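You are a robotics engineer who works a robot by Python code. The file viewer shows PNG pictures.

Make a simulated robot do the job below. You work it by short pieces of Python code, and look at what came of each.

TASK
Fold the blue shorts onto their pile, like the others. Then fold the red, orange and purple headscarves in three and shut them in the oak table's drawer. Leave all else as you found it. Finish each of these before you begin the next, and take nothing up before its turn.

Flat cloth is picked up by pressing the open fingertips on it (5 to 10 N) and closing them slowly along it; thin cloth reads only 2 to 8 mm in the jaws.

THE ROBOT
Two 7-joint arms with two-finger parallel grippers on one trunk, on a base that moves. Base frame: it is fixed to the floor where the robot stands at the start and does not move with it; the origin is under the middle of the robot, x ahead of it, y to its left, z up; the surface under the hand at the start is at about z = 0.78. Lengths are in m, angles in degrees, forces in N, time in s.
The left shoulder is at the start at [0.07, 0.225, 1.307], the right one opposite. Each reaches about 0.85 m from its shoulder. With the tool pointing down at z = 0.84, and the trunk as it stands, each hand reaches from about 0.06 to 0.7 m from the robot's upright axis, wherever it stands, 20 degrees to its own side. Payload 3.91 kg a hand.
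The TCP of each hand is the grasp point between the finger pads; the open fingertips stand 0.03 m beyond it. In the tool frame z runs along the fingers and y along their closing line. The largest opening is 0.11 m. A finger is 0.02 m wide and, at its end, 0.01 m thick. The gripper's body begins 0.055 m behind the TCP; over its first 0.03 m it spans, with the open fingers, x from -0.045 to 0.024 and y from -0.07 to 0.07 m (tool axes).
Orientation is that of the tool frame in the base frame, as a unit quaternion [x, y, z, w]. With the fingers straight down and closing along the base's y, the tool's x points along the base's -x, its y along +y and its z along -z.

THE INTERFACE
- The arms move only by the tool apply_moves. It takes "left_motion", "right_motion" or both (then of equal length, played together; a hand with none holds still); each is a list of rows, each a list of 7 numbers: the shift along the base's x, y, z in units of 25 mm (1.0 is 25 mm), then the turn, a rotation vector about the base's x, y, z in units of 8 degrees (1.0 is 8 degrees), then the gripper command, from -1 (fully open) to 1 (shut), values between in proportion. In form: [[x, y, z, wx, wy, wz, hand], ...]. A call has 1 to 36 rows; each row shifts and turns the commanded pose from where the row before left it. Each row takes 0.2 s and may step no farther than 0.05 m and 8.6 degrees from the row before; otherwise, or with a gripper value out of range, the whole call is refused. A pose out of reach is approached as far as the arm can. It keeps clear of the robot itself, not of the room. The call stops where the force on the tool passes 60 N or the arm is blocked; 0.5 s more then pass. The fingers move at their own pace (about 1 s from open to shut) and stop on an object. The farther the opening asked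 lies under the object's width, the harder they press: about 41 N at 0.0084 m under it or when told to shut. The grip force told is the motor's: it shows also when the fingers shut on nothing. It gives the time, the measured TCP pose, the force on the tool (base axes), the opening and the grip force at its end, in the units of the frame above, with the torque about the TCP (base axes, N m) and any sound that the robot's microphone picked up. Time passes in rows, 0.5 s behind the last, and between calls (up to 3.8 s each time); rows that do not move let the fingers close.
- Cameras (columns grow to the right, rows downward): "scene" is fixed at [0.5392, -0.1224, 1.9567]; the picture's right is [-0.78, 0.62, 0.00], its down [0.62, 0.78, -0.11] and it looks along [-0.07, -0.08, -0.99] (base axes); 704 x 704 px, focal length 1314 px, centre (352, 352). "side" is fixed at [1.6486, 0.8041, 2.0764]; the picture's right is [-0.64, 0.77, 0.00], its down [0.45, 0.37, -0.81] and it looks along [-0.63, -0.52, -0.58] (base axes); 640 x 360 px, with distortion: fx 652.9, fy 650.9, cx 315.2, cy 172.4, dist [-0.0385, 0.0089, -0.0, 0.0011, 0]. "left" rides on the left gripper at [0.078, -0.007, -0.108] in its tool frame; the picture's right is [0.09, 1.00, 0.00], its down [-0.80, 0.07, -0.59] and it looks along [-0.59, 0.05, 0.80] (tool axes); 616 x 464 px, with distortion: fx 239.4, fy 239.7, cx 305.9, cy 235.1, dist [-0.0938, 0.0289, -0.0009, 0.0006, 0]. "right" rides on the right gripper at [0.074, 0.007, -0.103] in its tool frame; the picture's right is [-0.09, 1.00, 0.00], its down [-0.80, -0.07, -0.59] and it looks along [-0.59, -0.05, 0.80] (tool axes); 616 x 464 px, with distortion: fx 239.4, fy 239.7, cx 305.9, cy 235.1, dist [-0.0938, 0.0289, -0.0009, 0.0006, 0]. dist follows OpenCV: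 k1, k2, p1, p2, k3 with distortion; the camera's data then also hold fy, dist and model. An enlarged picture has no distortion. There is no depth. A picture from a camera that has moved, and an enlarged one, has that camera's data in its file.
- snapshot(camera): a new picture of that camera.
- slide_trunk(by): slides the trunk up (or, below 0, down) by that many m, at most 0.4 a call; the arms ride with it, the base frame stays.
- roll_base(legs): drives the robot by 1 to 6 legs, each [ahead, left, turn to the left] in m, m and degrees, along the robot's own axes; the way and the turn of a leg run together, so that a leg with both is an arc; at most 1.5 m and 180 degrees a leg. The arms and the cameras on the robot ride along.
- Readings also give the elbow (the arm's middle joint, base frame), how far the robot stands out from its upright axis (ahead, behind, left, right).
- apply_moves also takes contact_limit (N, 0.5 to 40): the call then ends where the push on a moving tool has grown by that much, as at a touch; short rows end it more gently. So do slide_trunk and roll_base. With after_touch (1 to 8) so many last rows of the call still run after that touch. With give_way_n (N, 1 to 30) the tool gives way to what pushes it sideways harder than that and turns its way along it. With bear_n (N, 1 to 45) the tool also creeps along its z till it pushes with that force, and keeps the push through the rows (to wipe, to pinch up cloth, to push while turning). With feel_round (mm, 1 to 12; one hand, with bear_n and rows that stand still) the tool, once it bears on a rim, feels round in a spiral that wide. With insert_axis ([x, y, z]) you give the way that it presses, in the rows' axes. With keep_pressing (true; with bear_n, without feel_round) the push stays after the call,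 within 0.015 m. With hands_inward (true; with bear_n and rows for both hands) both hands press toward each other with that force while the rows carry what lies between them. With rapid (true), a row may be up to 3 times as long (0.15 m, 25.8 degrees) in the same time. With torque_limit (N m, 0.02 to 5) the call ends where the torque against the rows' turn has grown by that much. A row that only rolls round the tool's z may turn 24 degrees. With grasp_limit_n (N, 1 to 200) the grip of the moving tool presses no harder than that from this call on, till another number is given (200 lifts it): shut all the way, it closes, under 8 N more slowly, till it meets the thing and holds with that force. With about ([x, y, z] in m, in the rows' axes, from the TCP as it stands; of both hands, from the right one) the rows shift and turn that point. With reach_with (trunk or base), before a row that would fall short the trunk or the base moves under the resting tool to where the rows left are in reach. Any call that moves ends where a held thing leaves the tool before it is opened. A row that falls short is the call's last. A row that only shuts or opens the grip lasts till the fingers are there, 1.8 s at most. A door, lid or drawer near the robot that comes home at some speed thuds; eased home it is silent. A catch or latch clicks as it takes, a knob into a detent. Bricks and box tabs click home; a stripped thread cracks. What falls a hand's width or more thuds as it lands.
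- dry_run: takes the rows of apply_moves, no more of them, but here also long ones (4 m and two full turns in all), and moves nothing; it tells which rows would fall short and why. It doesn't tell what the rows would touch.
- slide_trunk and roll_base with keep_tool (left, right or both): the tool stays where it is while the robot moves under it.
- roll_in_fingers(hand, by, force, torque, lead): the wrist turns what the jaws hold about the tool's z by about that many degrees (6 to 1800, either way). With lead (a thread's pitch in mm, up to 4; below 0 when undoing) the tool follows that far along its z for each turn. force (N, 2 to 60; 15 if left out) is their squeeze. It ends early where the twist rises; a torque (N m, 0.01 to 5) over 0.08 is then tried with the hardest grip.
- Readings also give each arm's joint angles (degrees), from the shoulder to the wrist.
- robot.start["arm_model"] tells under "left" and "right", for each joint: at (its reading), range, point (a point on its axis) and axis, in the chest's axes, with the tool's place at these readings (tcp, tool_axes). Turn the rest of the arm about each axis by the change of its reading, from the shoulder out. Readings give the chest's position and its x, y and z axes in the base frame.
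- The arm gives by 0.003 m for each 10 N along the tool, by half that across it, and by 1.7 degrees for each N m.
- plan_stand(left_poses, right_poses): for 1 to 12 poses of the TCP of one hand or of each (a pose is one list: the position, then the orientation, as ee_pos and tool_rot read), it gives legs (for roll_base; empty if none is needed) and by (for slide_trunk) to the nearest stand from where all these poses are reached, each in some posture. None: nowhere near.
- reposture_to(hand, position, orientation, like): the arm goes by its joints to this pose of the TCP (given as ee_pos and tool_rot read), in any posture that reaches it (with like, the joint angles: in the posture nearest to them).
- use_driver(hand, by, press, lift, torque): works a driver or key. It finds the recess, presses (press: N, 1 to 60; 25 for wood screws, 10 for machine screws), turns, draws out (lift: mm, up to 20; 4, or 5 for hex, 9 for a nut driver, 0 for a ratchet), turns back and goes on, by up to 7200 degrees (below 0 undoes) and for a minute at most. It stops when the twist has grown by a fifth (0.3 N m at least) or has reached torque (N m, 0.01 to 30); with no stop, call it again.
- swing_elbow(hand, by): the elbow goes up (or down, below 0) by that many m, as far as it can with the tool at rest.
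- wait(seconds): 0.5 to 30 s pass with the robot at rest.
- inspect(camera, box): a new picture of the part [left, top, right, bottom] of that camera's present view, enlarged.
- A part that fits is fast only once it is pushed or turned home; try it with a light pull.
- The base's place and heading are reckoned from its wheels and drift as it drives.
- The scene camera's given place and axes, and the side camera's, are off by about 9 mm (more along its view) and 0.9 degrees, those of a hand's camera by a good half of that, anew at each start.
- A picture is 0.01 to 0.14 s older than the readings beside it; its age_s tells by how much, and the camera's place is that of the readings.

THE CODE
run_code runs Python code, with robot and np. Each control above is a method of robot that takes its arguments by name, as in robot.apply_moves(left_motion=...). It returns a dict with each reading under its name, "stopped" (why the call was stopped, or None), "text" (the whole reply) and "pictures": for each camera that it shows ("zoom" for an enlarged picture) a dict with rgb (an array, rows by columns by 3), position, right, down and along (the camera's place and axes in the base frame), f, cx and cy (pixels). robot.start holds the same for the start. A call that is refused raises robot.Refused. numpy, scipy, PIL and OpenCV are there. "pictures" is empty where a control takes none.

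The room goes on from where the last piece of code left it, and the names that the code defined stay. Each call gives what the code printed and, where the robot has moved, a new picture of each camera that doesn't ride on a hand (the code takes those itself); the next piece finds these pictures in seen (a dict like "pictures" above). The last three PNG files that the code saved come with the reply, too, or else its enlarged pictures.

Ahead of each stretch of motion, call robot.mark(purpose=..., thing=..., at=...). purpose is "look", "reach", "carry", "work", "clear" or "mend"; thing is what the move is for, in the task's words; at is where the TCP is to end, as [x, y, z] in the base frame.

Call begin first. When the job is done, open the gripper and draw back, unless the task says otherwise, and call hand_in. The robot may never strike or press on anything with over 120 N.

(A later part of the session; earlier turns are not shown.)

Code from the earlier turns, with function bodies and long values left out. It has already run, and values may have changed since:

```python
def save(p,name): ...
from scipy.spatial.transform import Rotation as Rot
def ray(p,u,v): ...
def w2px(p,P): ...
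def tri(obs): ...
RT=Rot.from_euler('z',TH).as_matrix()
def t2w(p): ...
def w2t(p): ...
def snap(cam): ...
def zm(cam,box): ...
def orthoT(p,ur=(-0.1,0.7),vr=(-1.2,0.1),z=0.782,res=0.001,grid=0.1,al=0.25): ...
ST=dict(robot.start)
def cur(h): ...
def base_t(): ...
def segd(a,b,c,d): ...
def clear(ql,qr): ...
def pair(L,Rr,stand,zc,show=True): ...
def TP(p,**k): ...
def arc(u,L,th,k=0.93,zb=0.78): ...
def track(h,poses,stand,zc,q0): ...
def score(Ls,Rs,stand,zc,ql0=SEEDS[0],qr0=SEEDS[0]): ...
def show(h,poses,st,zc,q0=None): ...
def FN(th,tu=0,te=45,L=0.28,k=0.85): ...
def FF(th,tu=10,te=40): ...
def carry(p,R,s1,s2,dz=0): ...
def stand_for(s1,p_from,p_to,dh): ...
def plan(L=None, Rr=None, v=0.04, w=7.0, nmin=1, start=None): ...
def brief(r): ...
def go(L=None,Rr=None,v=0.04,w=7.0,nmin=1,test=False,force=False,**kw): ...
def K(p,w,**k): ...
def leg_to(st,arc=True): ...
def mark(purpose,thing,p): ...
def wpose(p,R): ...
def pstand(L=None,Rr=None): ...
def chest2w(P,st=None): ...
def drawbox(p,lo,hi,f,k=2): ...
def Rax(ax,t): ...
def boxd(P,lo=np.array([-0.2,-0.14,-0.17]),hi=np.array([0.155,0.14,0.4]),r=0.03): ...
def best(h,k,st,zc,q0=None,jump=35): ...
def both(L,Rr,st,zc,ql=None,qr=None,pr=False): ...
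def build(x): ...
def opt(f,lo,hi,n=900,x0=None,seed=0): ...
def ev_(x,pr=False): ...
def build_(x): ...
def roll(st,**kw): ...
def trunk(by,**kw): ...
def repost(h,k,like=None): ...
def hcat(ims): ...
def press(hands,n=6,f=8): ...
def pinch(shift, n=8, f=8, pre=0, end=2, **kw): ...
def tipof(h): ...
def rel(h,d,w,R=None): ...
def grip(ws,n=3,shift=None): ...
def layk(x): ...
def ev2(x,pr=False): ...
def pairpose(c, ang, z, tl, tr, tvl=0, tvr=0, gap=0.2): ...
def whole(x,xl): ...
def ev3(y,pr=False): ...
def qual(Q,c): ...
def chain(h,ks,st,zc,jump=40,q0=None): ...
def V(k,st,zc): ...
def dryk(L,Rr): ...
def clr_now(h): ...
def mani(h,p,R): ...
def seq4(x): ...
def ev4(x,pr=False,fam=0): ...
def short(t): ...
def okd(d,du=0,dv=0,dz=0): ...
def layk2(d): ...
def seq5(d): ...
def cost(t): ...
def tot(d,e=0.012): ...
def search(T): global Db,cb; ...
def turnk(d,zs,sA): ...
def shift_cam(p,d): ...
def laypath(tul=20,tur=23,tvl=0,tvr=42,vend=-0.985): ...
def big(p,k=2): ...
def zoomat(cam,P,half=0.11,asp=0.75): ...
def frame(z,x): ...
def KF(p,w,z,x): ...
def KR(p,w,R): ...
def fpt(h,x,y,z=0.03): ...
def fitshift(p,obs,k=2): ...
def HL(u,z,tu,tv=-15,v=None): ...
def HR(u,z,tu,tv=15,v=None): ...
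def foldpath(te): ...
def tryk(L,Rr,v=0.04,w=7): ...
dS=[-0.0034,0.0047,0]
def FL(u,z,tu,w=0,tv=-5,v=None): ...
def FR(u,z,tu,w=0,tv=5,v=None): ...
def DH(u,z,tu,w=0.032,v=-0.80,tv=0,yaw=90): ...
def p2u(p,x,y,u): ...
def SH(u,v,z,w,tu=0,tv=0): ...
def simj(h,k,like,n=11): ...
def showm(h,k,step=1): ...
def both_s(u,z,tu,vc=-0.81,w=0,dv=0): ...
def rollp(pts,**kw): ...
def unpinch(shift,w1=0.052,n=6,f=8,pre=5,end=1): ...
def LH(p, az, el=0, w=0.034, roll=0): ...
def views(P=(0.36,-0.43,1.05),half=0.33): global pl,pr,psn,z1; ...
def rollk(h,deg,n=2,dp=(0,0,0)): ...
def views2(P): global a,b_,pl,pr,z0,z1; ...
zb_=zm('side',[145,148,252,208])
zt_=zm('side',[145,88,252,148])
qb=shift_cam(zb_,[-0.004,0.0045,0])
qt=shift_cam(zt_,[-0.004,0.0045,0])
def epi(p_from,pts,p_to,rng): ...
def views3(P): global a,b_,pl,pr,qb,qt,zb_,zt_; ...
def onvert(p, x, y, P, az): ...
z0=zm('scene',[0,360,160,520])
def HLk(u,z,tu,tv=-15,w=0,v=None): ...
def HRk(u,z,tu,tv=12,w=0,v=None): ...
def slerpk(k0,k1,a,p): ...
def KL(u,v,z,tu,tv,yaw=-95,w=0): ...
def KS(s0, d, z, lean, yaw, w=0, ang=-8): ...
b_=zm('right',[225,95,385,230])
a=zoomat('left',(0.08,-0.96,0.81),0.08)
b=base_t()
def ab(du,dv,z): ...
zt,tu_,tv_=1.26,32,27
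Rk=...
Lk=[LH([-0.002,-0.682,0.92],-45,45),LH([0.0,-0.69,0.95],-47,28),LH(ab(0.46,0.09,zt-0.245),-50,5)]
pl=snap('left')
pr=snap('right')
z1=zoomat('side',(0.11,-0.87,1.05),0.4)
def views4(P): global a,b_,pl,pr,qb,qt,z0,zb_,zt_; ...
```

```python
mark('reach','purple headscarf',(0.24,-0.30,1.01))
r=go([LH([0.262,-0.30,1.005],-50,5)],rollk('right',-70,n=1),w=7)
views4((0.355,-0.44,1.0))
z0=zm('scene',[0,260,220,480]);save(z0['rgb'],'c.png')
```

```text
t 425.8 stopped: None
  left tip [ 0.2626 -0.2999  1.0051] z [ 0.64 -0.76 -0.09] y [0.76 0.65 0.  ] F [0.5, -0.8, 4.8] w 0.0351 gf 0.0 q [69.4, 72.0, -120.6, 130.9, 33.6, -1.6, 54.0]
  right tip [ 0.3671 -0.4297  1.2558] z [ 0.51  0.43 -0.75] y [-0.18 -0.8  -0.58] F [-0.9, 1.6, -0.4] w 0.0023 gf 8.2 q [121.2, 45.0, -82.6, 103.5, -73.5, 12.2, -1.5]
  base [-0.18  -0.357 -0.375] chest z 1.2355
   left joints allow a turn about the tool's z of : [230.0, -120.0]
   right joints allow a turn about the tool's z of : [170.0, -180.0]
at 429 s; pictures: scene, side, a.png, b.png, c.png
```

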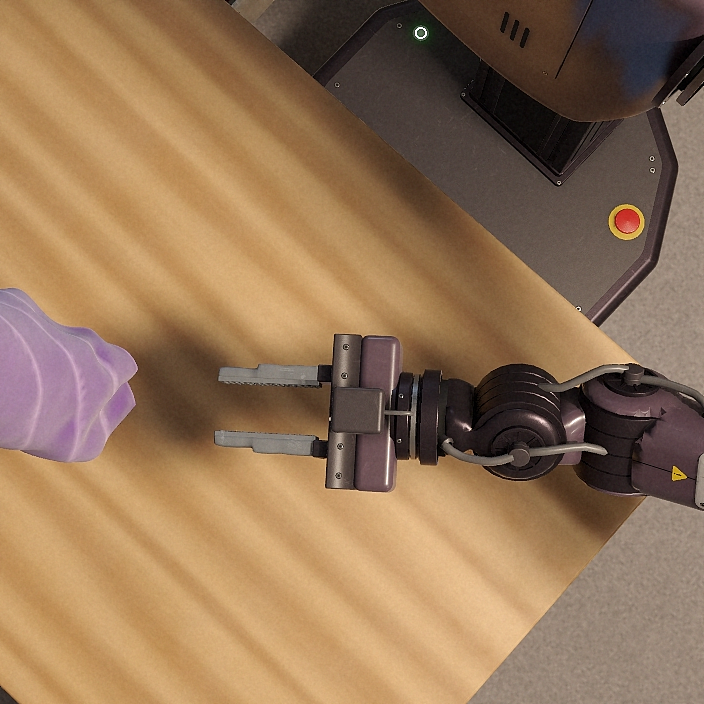

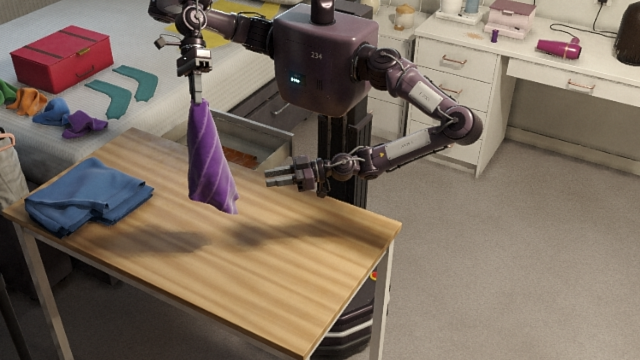

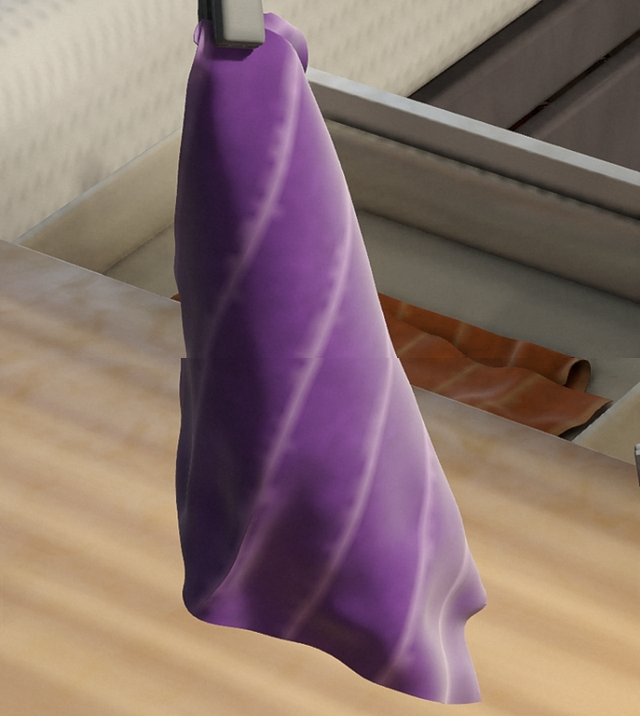

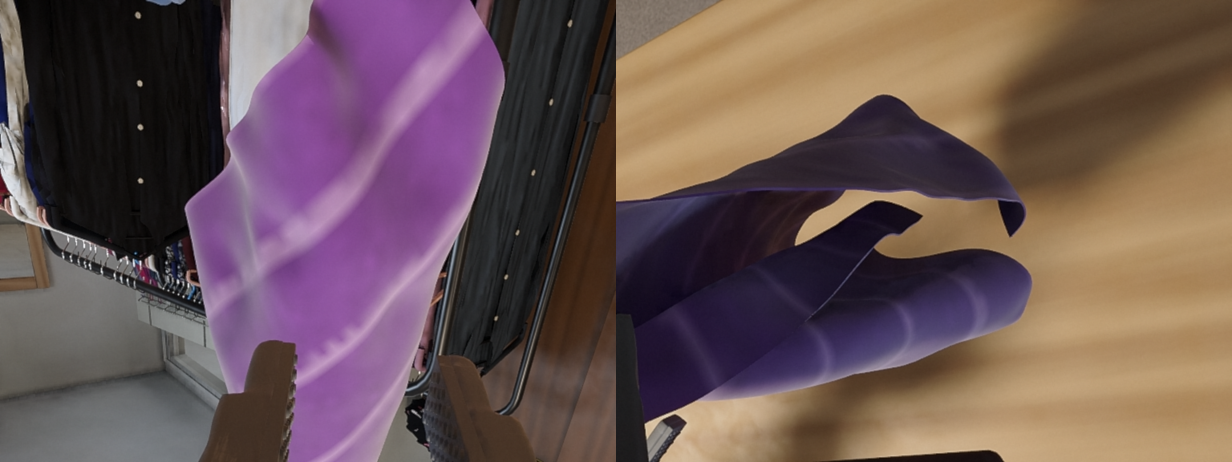

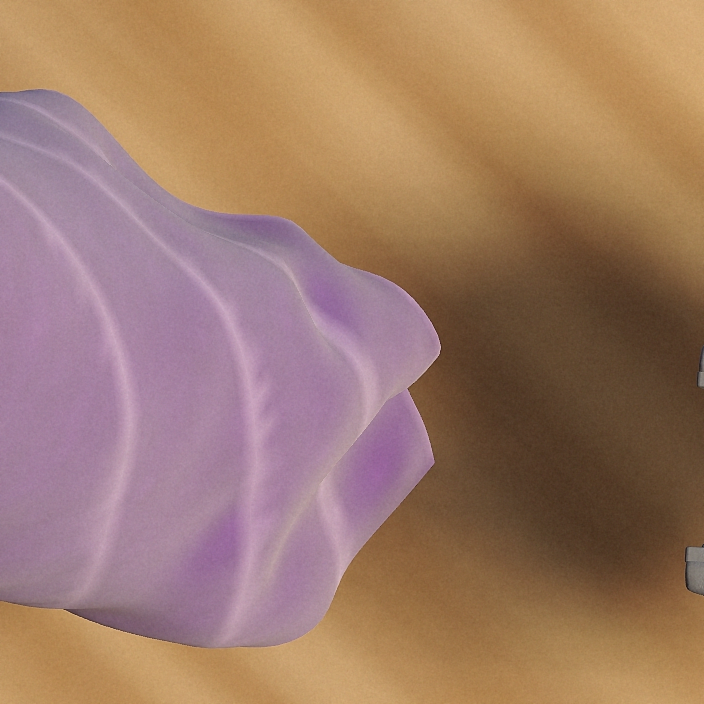

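```python
g=tipof('right')
def atdist(p,x,y,G,L_):
    o=w2t(np.array(p['position']));d=RT.T@ray(p,x,y);d=d/np.linalg.norm(d);m=o-G;bb=m@d;s=-bb+np.sqrt(bb*bb-(m@m-L_*L_));return o+s*d
print('cam',w2t(np.array(b_['position'])).round(3))
for nm,x,y,Ls_ in (('hem corner',396,237,(0.26,0.275)),('hem bend',408,208,(0.26,0.275)),('lower bend',268,97,(0.28,0.30)),('hem mid',240,190,(0.14,0.18)),('other corner',305,216,(0.25,0.27)),('lobe',415,285,(0.28,0.30))):
    print(nm,[atdist(b_,x,y,g,l).round(3) for l in Ls_])
qs=shift_cam(z0,[-0.004,0.0045,0])
for nm,o in (('lobe',[(a,186,207),(b_,415,285)]),('far bend',[(qb,190,610-358),(b_,268,97)]),('spike',[(qb,486,603-358),(qs,440,348)]),('bottom',[(qb,481,702-358),(qs,433,462)])):
    X,e=tri(o);print(nm,w2t(X).round(4),e)
b3=zm('right',[300,100,420,200]);save(b3['rgb'],'a.png');save(snap('right')['rgb'],'b.png');save(snap('left')['rgb'],'c.png')
```

```text
cam [ 0.363 -0.537  1.386]
hem corner [array([ 0.345, -0.482,  1.002]), array([ 0.345, -0.479,  0.986])]
hem bend [array([ 0.357, -0.488,  1.003]), array([ 0.356, -0.486,  0.987])]
lower bend [array([ 0.427, -0.437,  0.982]), array([ 0.43 , -0.432,  0.962])]
hem mid [array([ 0.379, -0.456,  1.119]), array([ 0.381, -0.443,  1.077])]
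other corner [array([ 0.365, -0.448,  1.006]), array([ 0.365, -0.443,  0.986])]
lobe [array([ 0.321, -0.483,  0.985]), array([ 0.318, -0.48 ,  0.964])]
lobe [ 0.3154 -0.486   0.989 ] [array([12.3,  0.2]), array([ 9.3, 10.4])]
far bend [ 0.4295 -0.4432  0.9904] [array([12. , -2.4]), array([  6.3, -10.9])]
spike [ 0.2908 -0.3888  0.9222] [array([-0.7, -0.1]), array([1.6, 0.2])]
bottom [ 0.3157 -0.3773  0.8824] [array([-1.2, -0.1]), array([2.3, 0.4])]
at 429 s; pictures: a.png, b.png, c.png
```

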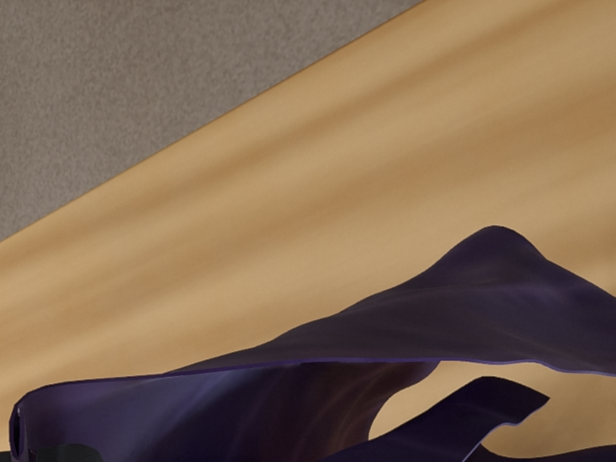

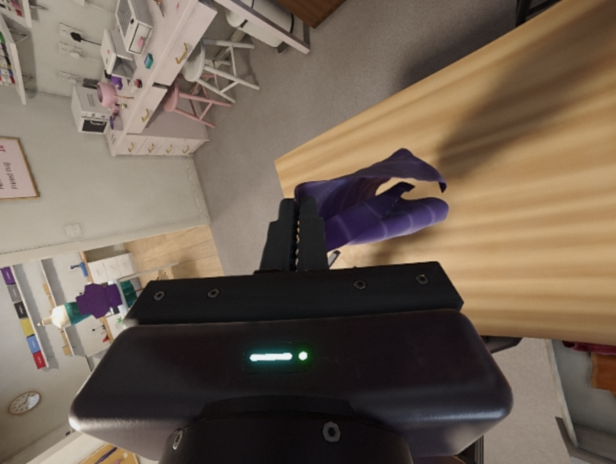

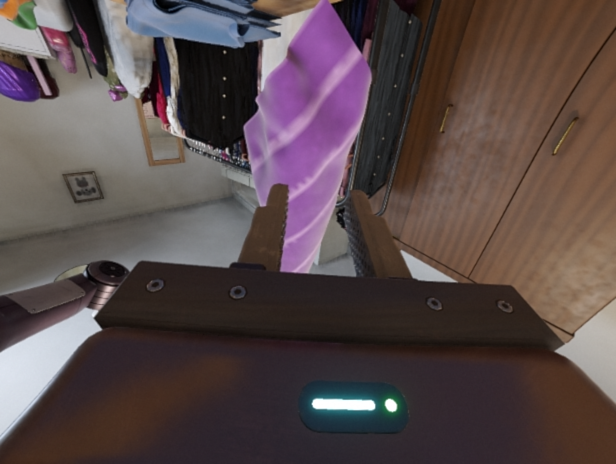

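```python
Rc0=cur('right')[1]
def Rturn(vert,rl,R=None):
    R=Rc0 if R is None else R
    R=Rot.from_rotvec(-np.radians(rl)*R[:,2]).as_matrix()@R
    return Rot.from_euler('z',vert,degrees=True).as_matrix()@R
for vert,rl,P in ((-35,-40,(0.46,-0.31,1.256)),(-50,-30,(0.46,-0.33,1.256)),(-60,-20,(0.46,-0.36,1.256)),(-70,-10,(0.46,-0.38,1.256))):
    Rk=[KR(P,0,Rturn(vert,rl))];Lk=[LH([0.30,P[1]+0.06,1.0],-28,5,w=0.04)]
    Lk2=[LH([P[0]-0.025,P[1]-0.01,1.0],-25,3),K([0.44,-0.25,1.06],0,yaw=-55,tu=58,tv=-28),K([0.46,-0.2,1.12],0,yaw=-90,tu=40,tv=-20)]
    Rk2=[Rk[0],KR([0.46,-0.41,1.19],0,Rturn(vert*0.5,20)),K([0.46,-0.46,1.12],0,yaw=210,tu=56,tv=12)]
    print(vert,rl,tryk(Lk,Rk)[:250],'|',tryk(Lk+Lk2,Rk+Rk2,v=0.048,w=8.3)[:250])
```

```text
-35 -40 every row is in reach | every row is in reach
-50 -30 every row is in reach | every row is in reach
-60 -20 every row is in reach | every row is in reach
-70 -10 right hand would fall short: row 13 (row 13: the arm would meet the robot's body; short by 0.004 m and 2.0 degrees; the last pose is in reach with the trunk moved by 0.05 m; with reach_with the robot looks for a place from which the rows are in reach | every row is in reach
at 429 s; pictures: scene, side
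```

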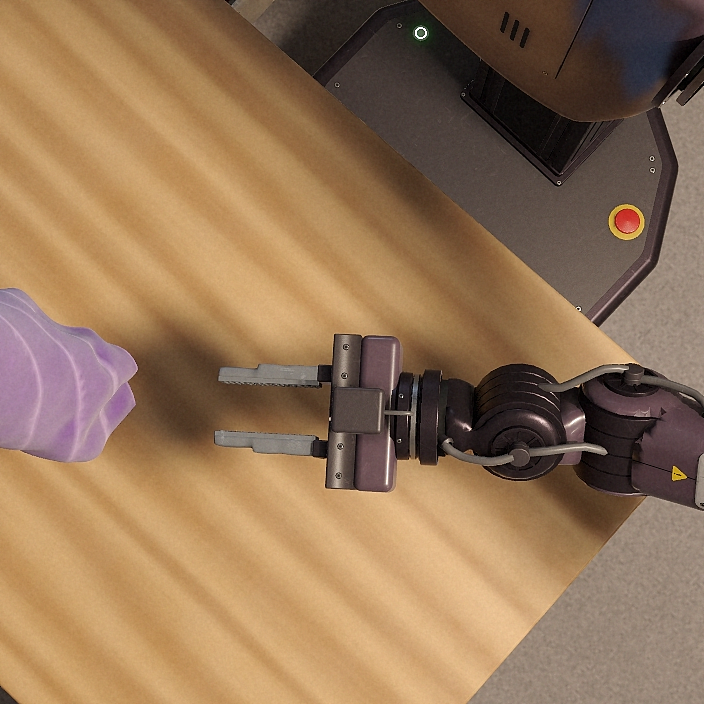

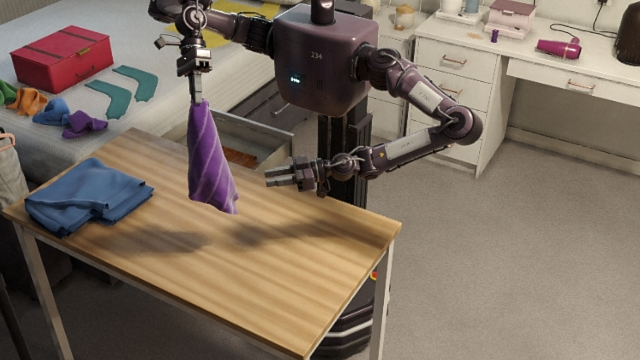

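```python
mark('reach','purple headscarf',(0.265,-0.285,1.005))
r=go([LH([0.29,-0.295,1.0],-28,5,w=0.04)],[KR((0.45,-0.35,1.256),0,Rturn(-55,-20))],v=0.02,w=6.5)
views4((0.42,-0.35,1.0))
save(snap('scene')['rgb'],'c.png')
```

```text
t 432.9 stopped: None
  left tip [ 0.2892 -0.2959  1.0006] z [ 0.88 -0.47 -0.08] y [ 0.47  0.88 -0.  ] F [-0.8, -2.4, 3.3] w 0.0411 gf 0.1 q [57.4, 57.0, -117.5, 130.8, 60.2, -25.7, 38.5]
  right tip [ 0.4496 -0.3494  1.2555] z [ 0.64 -0.18 -0.75] y [-0.75  0.02 -0.66] F [1.5, -0.6, -0.2] w 0.0023 gf 7.9 q [141.6, -6.9, -120.1, 67.8, -74.4, 18.7, 74.6]
  base [-0.18  -0.357 -0.375] chest z 1.2349
   left joints allow a turn about the tool's z of : [210.0, -130.0]
   right joints allow a turn about the tool's z of : [100.0, -110.0]
at 436 s; pictures: scene, side, a.png, b.png, c.png
```

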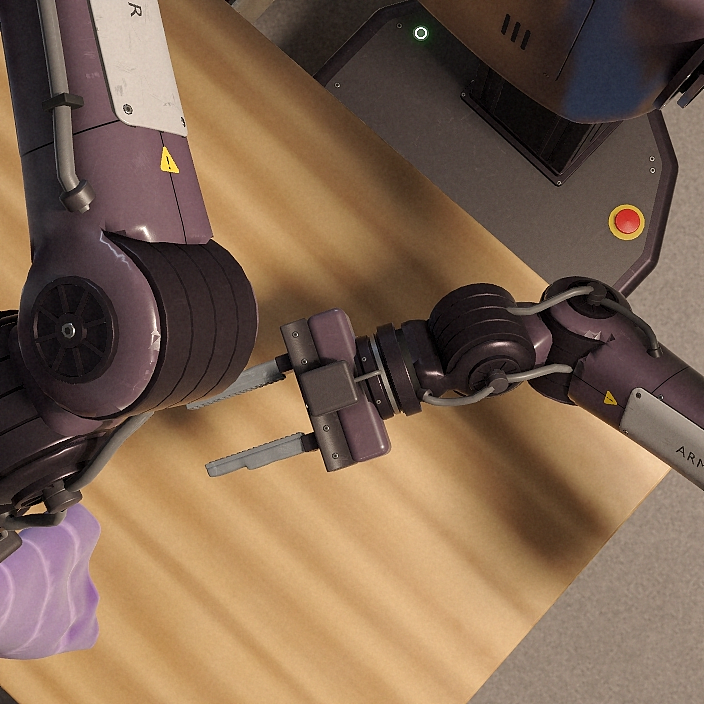

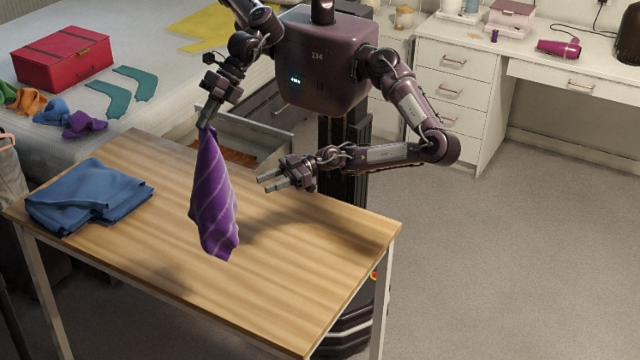

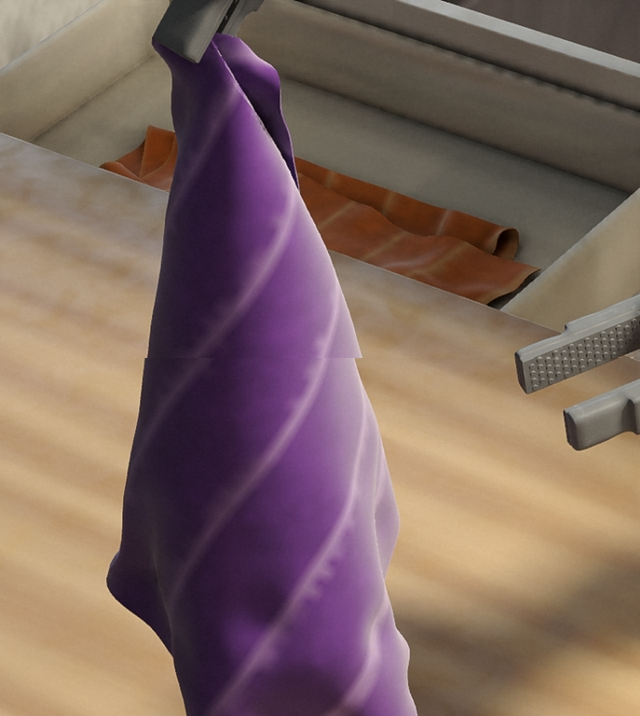

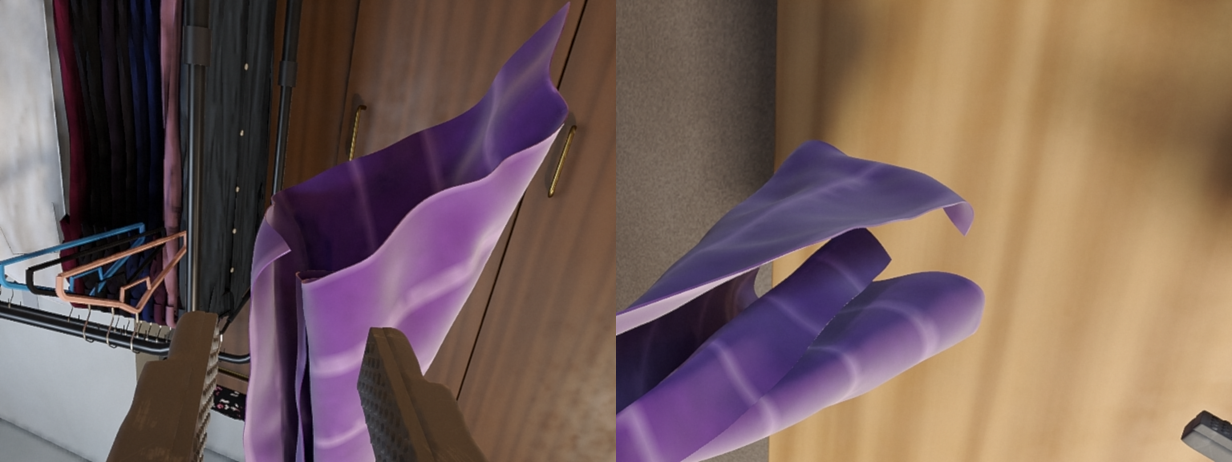

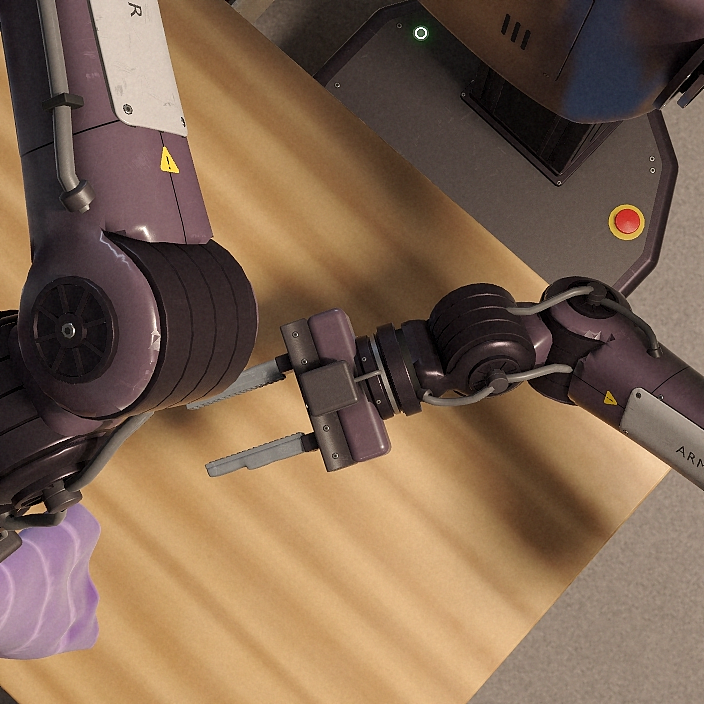

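```python
X,e=tri([(a,290,250),(b_,349,235)]);Pc=w2t(X);print('tip',Pc.round(4),e)
a2=zoomat('left',Pc,0.045);b2=zoomat('right',Pc,0.07)
save(a2['rgb'],'a.png');save(b2['rgb'],'b.png')
for nm,o in (('hook low',[(a,266,220),(b_,356,207)]),('hook up',[(a,252,285),(b_,328,207)]),('lobe',[(a,302,283),(b_,366,300)]),('far bend',[(a,273,197),(b_,198,140)]),('other corner',[(a,330,272),(b_,275,259)])):
    X,e=tri(o);print(nm,w2t(X).round(4),e)
save(epi(a,[(290,250),(266,220),(252,285),(302,283),(248,400)],b2,np.arange(0.15,0.45,0.0015)),'c.png')
```

```text
tip [ 0.3995 -0.3508  0.9995] [array([-2.6, -0.8]), array([-1.8,  2.7])]
hook low [ 0.3998 -0.3635  0.9882] [array([1. , 0.3]), array([ 0.8, -1.1])]
hook up [ 0.4039 -0.3692  1.0229] [array([3.3, 1. ]), array([ 2.9, -4.3])]
lobe [ 0.3842 -0.3293  1.0102] [array([9.7, 4.1]), array([  6.3, -10.4])]
far bend [ 0.4761 -0.3997  0.9891] [array([-0. ,  0.1]), array([ 0. , -0.1])]
other corner [ 0.427  -0.3403  1.0129] [array([-5.6, -2.2]), array([-3.2,  6.5])]
at 436 s; pictures: a.png, b.png, c.png
```

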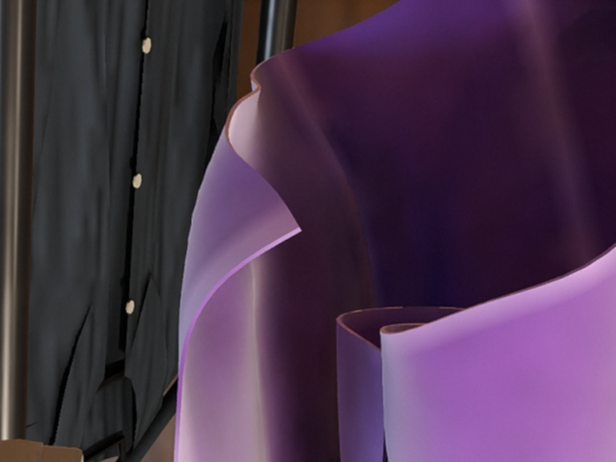

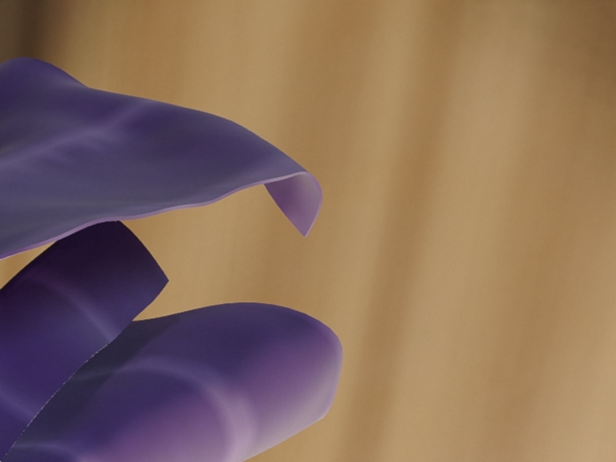

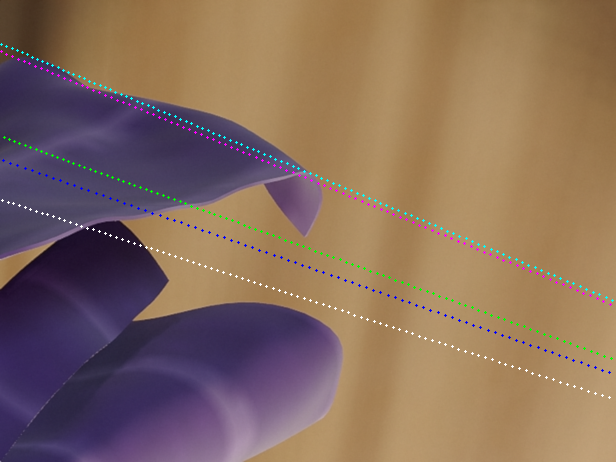

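```python
mark('reach','purple headscarf',(0.395,-0.367,1.02))
r=go([LH([0.335,-0.345,1.014],-19,3,w=0.025),LH([0.375,-0.3625,1.018],-15,2,w=0.023),LH([0.424,-0.3755,1.018],-15,2,w=0.023)],None,v=0.018,w=6)
a=zm('left',[228,130,408,265]);save(a['rgb'],'a.png')
b2=zoomat('right',(0.41,-0.365,1.01),0.07);save(b2['rgb'],'b.png')
```

```text
t 438.7 stopped: None
  left tip [ 0.4241 -0.3754  1.0176] z [ 0.97 -0.25 -0.04] y [0.25 0.97 0.  ] F [-1.7, -4.9, 4.2] w 0.0247 gf 0.1 q [57.2, 28.0, -101.0, 102.6, 59.2, -45.3, 40.4]
  right tip [ 0.4495 -0.3497  1.2555] z [ 0.64 -0.18 -0.75] y [-0.75  0.02 -0.66] F [0.7, -0.9, -0.1] w 0.0023 gf 8.3 q [141.6, -6.9, -120.0, 68.1, -74.4, 18.6, 74.8]
  base [-0.18  -0.357 -0.375] chest z 1.2365
   left joints allow a turn about the tool's z of : [260.0, -180.0]
at 439 s; pictures: scene, side, a.png, b.png
```

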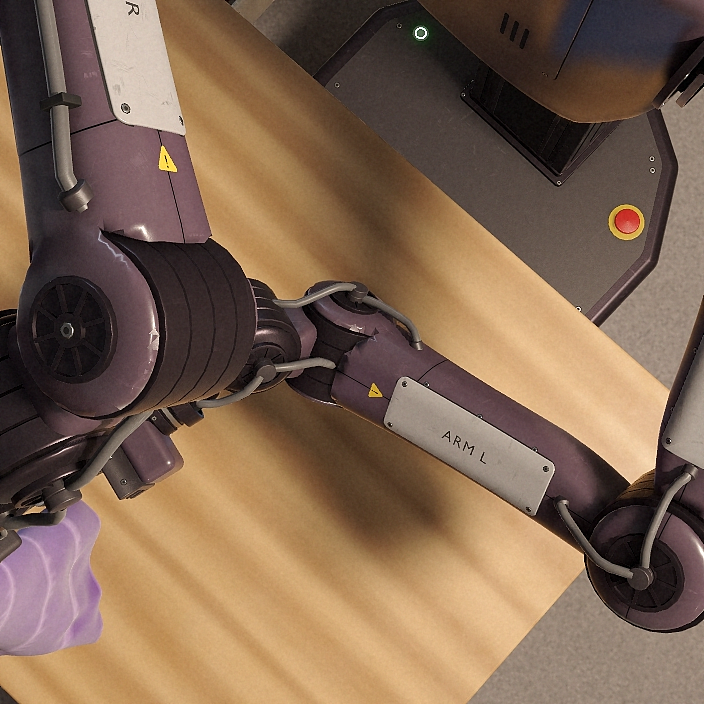

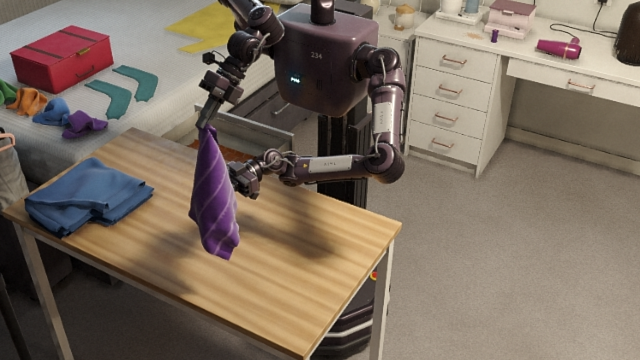

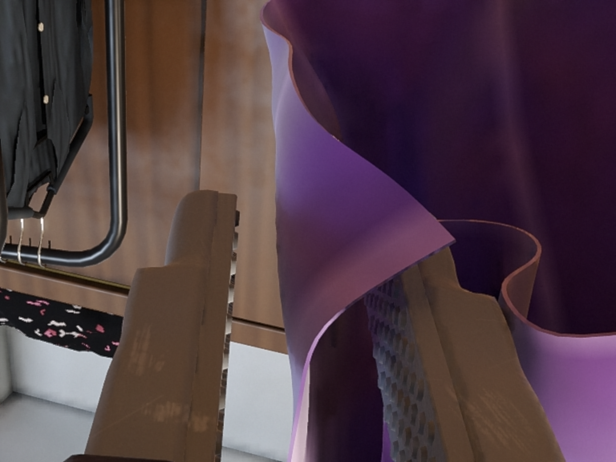

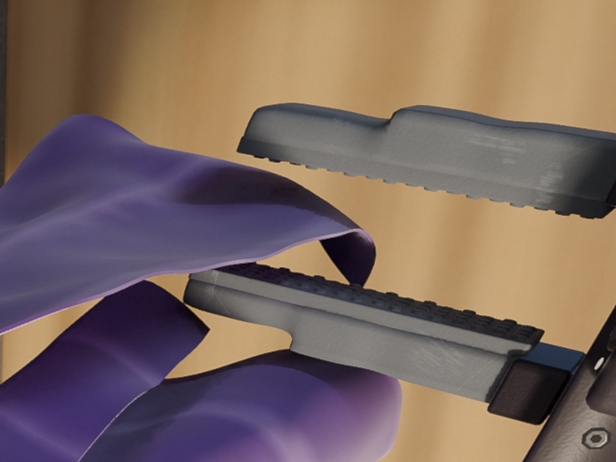

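```python
VL=-0.235;VR_=-0.48
Ls=HLk(0.46,1.12,40,-20)
Lp=[slerpk(cur('left'),Ls,0.2,[0.425,-0.345,1.03]),slerpk(cur('left'),Ls,0.55,[0.44,-0.29,1.065]),Ls]
for tu_,tv_,yf in ((56,12,-145),(70,10,-145),(70,0,-140),(80,15,-150),(60,25,-135)):
    Rp=[K([0.45,-0.385,1.235],0,yaw=10,tu=(48+tu_)/2,tv=tv_/2),K([0.46,-0.44,1.19],0,yaw=-68,tu=tu_,tv=tv_),K([0.47,-0.48,1.12],0,yaw=yf,tu=tu_,tv=tv_)]
    o=plan(Lp,Rp,0.048,8.4)
    print(tu_,tv_,yf,len(o['right']),tryk(Lp,Rp,v=0.048,w=8.4)[:330])
```

```text
56 12 -145 32 right hand would fall short: row 17, 18, 19, 20, 21, 22, 23, 24, 25, 26, 27, 28, 29, 30, 31 (row 17: joint 5, 7 at its end (1 is at the shoulder); short by 0.006 m and 7.0 degrees; another posture of the arm reaches the last pose; with reach_with the robot looks for a place from which the rows are in reach)
70 10 -145 33 every row is in reach
70 0 -140 31 right hand would fall short: row 16, 17, 18 (row 16: joint 5, 7 at its end (1 is at the shoulder); short by 0.005 m and 6.0 degrees; another posture of the arm reaches the last pose; with reach_with the robot looks for a place from which the rows are in reach)
80 15 -150 34 every row is in reach
60 25 -135 32 right hand would fall short: row 29, 30, 31, 32 (row 29: the arm would meet the robot's body; short by 0.007 m and 6.0 degrees; another posture of the arm reaches the last pose; with reach_with the robot looks for a place from which the rows are in reach)
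at 439 s; pictures: scene, side
```

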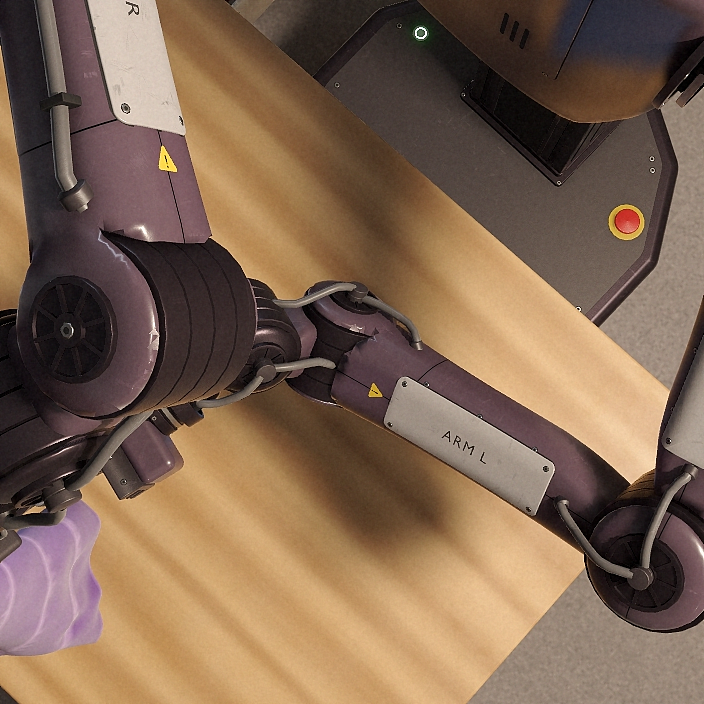

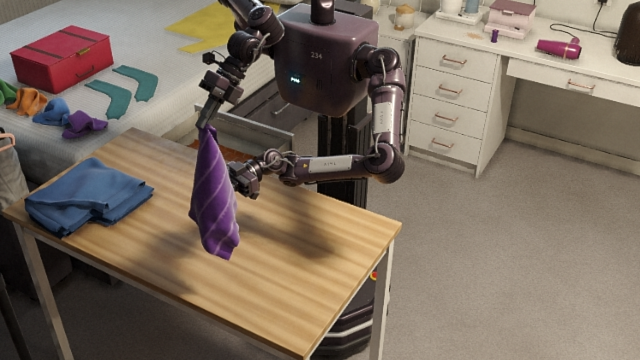

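```python
def seqR(tu0,tv0,yf,tus,yaws,tv=5,du=0):
    Rp=[K([0.45,-0.385,1.235],0,yaw=10,tu=(48+tu0)/2,tv=tv0/2),K([0.46,-0.44,1.19],0,yaw=-68,tu=tu0,tv=tv0),K([0.47,-0.48,1.12],0,yaw=yf,tu=tu0,tv=tv0)]
    pts=[(0.45,1.035),(0.39,0.985),(0.32,0.93),(0.245,0.88),(0.285,0.868),(0.325,0.845),(0.35,0.815),(0.36,0.79)]
    return Rp+[K([u+du,-0.475,z],0,yaw=y,tu=t,tv=tv) for (u,z),t,y in zip(pts,tus,yaws)]
ptsL=[(0.44,1.035,40),(0.385,0.985,37),(0.315,0.93,31),(0.24,0.88,20),(0.28,0.868,8),(0.315,0.845,-2),(0.338,0.812,-10),(0.345,0.79,-14)]
Lall=Lp+[HLk(u,z,t,-8,v=-0.228) for u,z,t in ptsL]
for tus,yaws,tv in (([68,62,52,40,25,12,5,2],[-145,-145,-147,-150,-155,-160,-163,-165],5),([68,62,55,45,35,25,18,15],[-145]*4+[-150,-150,-152,-155],5),([68,62,55,45,35,25,18,15],[-145]*8,0),([68,62,55,50,42,35,30,28],[-145]*4+[-150,-155,-160,-165],0),([68,62,55,45,35,25,18,15],[-145]*4+[-150,-155,-160,-165],-8)):
    print(tus,yaws,tv,dryk(Lall,seqR(74,10,-145,tus,yaws,tv))[:300])
```

```text
[68, 62, 52, 40, 25, 12, 5, 2] [-145, -145, -147, -150, -155, -160, -163, -165] 5 every row is in reach
[68, 62, 55, 45, 35, 25, 18, 15] [-145, -145, -145, -145, -150, -150, -152, -155] 5 every row is in reach
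[68, 62, 55, 45, 35, 25, 18, 15] [-145, -145, -145, -145, -145, -145, -145, -145] 0 every row is in reach
[68, 62, 55, 50, 42, 35, 30, 28] [-145, -145, -145, -145, -150, -155, -160, -165] 0 every row is in reach
[68, 62, 55, 45, 35, 25, 18, 15] [-145, -145, -145, -145, -150, -155, -160, -165] -8 right hand would fall short: row 8, 9, 10, 11 (row 8: the arm would meet the robot's body; short by 0.021 m and 5.0 degrees; another posture of the arm reaches the last pose; with reach_with the robot looks for a place from which the rows are in reach)
at 439 s; pictures: scene, side
```

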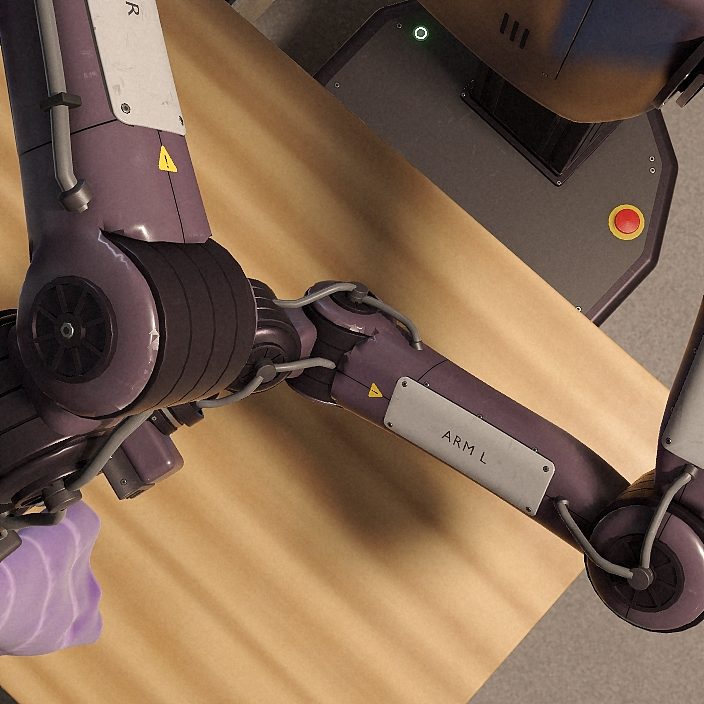

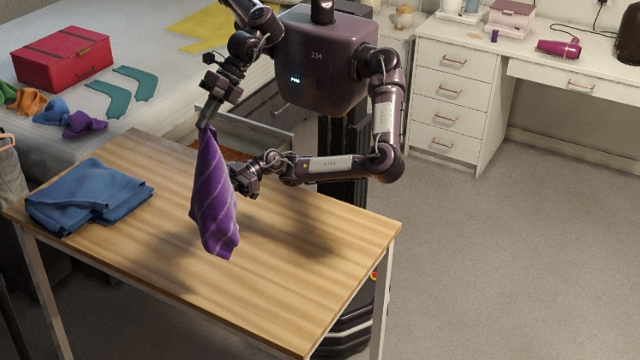

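```python
Ls=HLk(0.46,1.13,40,-20,v=-0.243)
Lp=[slerpk(cur('left'),Ls,0.2,[0.425,-0.35,1.04]),slerpk(cur('left'),Ls,0.55,[0.44,-0.295,1.09]),Ls]
Rp=[K([0.45,-0.385,1.24],0,yaw=10,tu=61,tv=5),K([0.46,-0.44,1.20],0,yaw=-68,tu=74,tv=10),K([0.47,-0.48,1.13],0,yaw=-145,tu=74,tv=10)]
t=tryk(Lp,Rp,v=0.04,w=8.2);print(t)
if 'every' in t:
    mark('work','purple headscarf',(0.44,-0.485,1.137))
    grip({'left':0.0},n=1)
    if ST['left_width']>0.0008:
        r=go(Lp,Rp,v=0.04,w=8.2)
z1=zoomat('side',(0.45,-0.36,1.0),0.32);save(z1['rgb'],'a.png')
pl=snap('left');pr=snap('right');save(np.concatenate([pl['rgb'],pr['rgb']],1),'b.png')
```

```text
every row is in reach
t 440.4 stopped: None
  left tip [ 0.4239 -0.375   1.0172] z [ 0.97 -0.26 -0.04] y [0.26 0.97 0.  ] F [-0.8, -4.5, 4.7] w 0.0018 gf 40.9 q [57.1, 28.1, -101.0, 102.6, 59.1, -45.2, 40.5]
  right tip [ 0.4495 -0.3496  1.2556] z [ 0.64 -0.18 -0.75] y [-0.75  0.02 -0.66] F [0.7, -0.8, -0.1] w 0.0023 gf 8.0 q [141.6, -6.9, -120.1, 68.1, -74.4, 18.6, 74.8]
  base [-0.18  -0.357 -0.375] chest z 1.2365
   left_mean force : [-0.48, -4.19, 4.54]
   right_mean force : [0.72, -0.83, -0.16]
   left joints allow a turn about the tool's z of : [260.0, -180.0]
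t 448.4 stopped: None
  left tip [ 0.4601 -0.2431  1.1302] z [ 0.63 -0.31 -0.71] y [0.77 0.12 0.63] F [0.7, -2.7, 1.4] w 0.0018 gf 41.0 q [98.9, 46.5, -81.0, 99.7, -64.1, -11.9, 51.5]
  right tip [ 0.47   -0.4798  1.1305] z [ 0.96  0.12 -0.26] y [ 0.23 -0.87  0.44] F [-1.0, 0.1, -0.3] w 0.0023 gf 8.1 q [18.0, 4.8, -15.9, 117.7, 6.7, -59.7, 157.5]
  base [-0.18  -0.357 -0.375] chest z 1.236
   left joints allow a turn about the tool's z of : [250.0, -130.0]
   right joints allow a turn about the tool's z of : [30.0, -360.0]
at 449 s; pictures: scene, side, a.png, b.png
```

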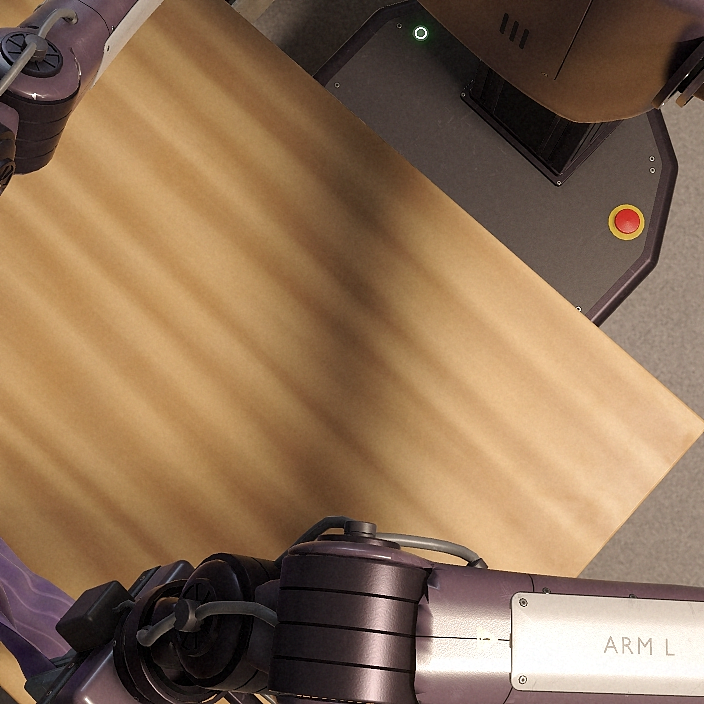

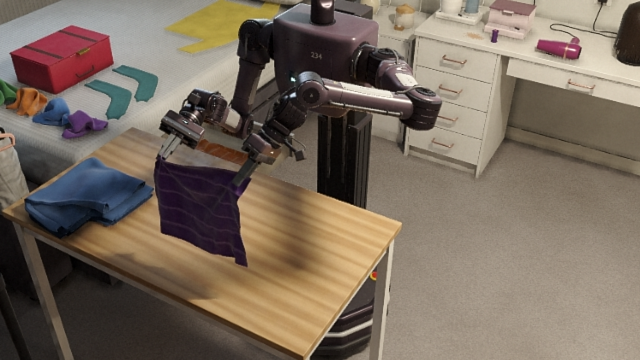

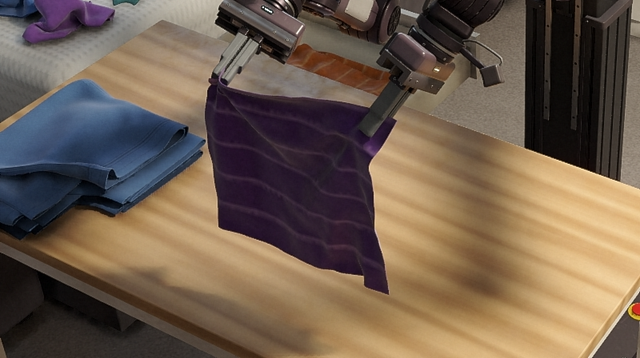

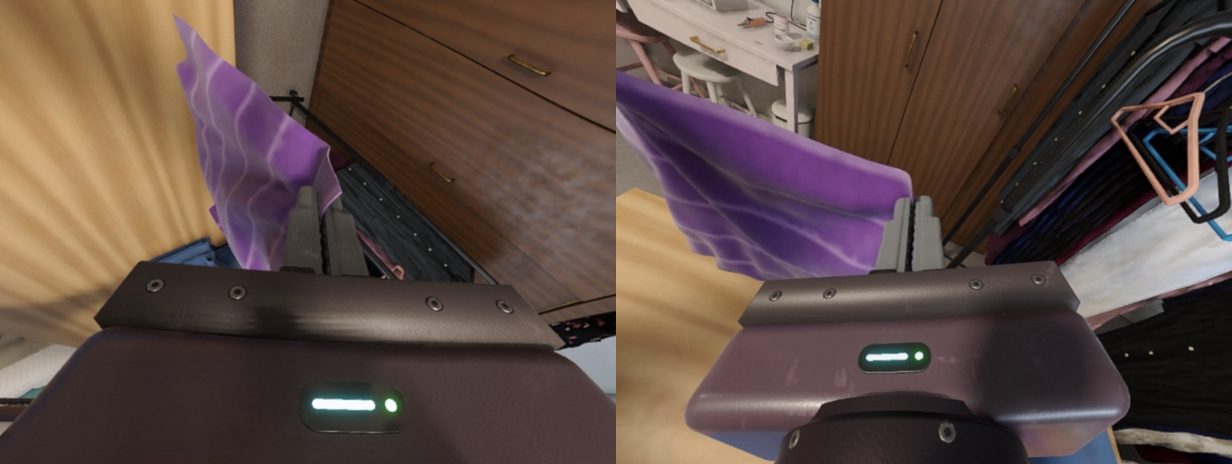

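```python
z1=zm('side',[125,140,285,275]);save(z1['rgb'],'a.png');q=shift_cam(z1,[-0.004,0.0045,0])
a=zm('left',[150,0,370,280]);b_=zm('right',[0,60,320,290])
save(a['rgb'],'b.png');save(b_['rgb'],'c.png')
zz=zoomat('side',(0.45,-0.36,1.0),0.32);qq=shift_cam(zz,[-0.004,0.0045,0])
for nm,o in (('L corner',[(pl,175,14),(qq,388,294)]),('pleat',[(pl,177,68),(qq,364,277)]),('R bend',[(pl,214,206),(qq,219,229)])):
    X,e=tri(o);print(nm,w2t(X).round(4),e)
```

```text
L corner [ 0.4749 -0.227   0.8711] [array([ 5.1, 10. ]), array([5.7, 2.2])]
pleat [ 0.4652 -0.2754  0.8711] [array([3.3, 6.5]), array([4.5, 2.5])]
R bend [ 0.4826 -0.5272  0.8663] [array([-0.1, -0.5]), array([-0.3, -0.6])]
at 449 s; pictures: a.png, b.png, c.png
```

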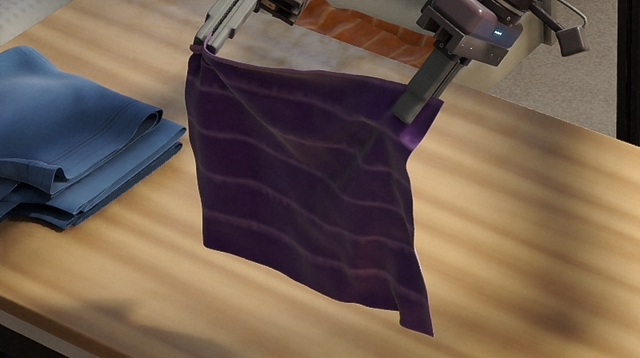

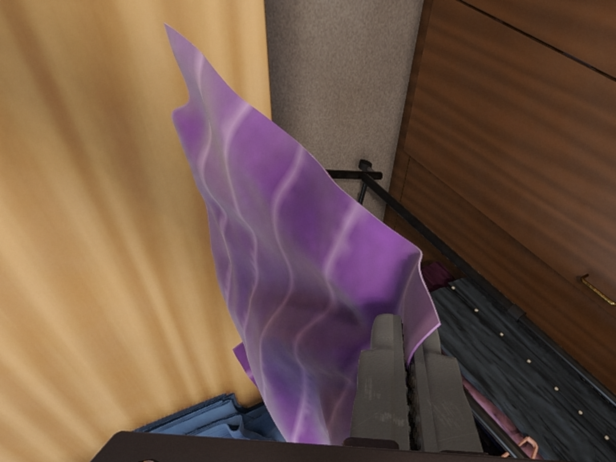

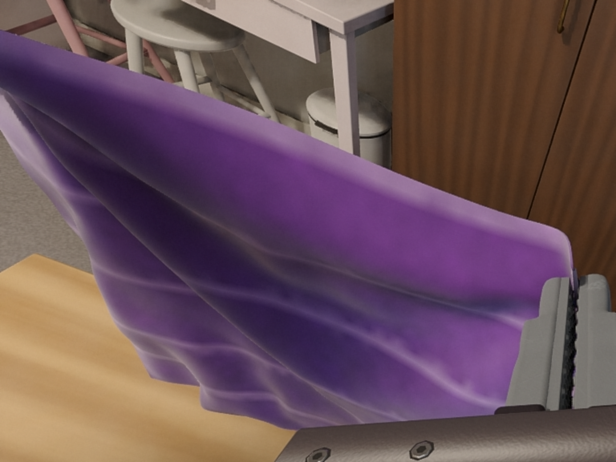

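```python
mark('work','purple headscarf',(0.228,-0.485,0.90))
L=[HLk(0.442,1.032,40,-14,v=-0.234),HLk(0.387,0.982,37,-10,v=-0.233),HLk(0.317,0.927,31,-8,v=-0.233),HLk(0.248,0.878,20,-6,v=-0.233)]
Rr=[K([0.445,-0.484,1.032],0,yaw=-145,tu=68,tv=6),K([0.388,-0.484,0.982],0,yaw=-145,tu=62,tv=5),K([0.317,-0.484,0.927],0,yaw=-147,tu=52,tv=5),K([0.248,-0.484,0.878],0,yaw=-150,tu=40,tv=5)]
r=go(L,Rr,v=0.025,w=6)
z1=zoomat('side',(0.37,-0.37,0.82),0.24);save(z1['rgb'],'a.png')
psn=shift_cam(snap('scene'),dS);save(orthoT(psn,(0.17,0.55),(-0.58,-0.15),0.782,0.0006,0.05),'b.png')
```

```text
t 453.1 stopped: None
  left tip [ 0.2473 -0.2344  0.8777] z [ 0.34 -0.11 -0.93] y [0.94 0.02 0.34] F [1.4, -3.4, 3.6] w 0.0018 gf 40.6 q [80.1, 48.1, -96.2, 124.0, -69.8, -30.7, 70.8]
  right tip [ 0.2474 -0.4836  0.8781] z [ 0.64  0.08 -0.76] y [ 0.41 -0.88  0.25] F [0.1, 1.8, 0.1] w 0.0023 gf 8.4 q [-19.9, 15.0, -30.3, 133.1, 39.1, -66.6, 142.3]
  base [-0.18  -0.357 -0.375] chest z 1.2359
   left joints allow a turn about the tool's z of : [260.0, -100.0]
   right joints allow a turn about the tool's z of : [30.0, -360.0]
at 453 s; pictures: scene, side, a.png, b.png
```

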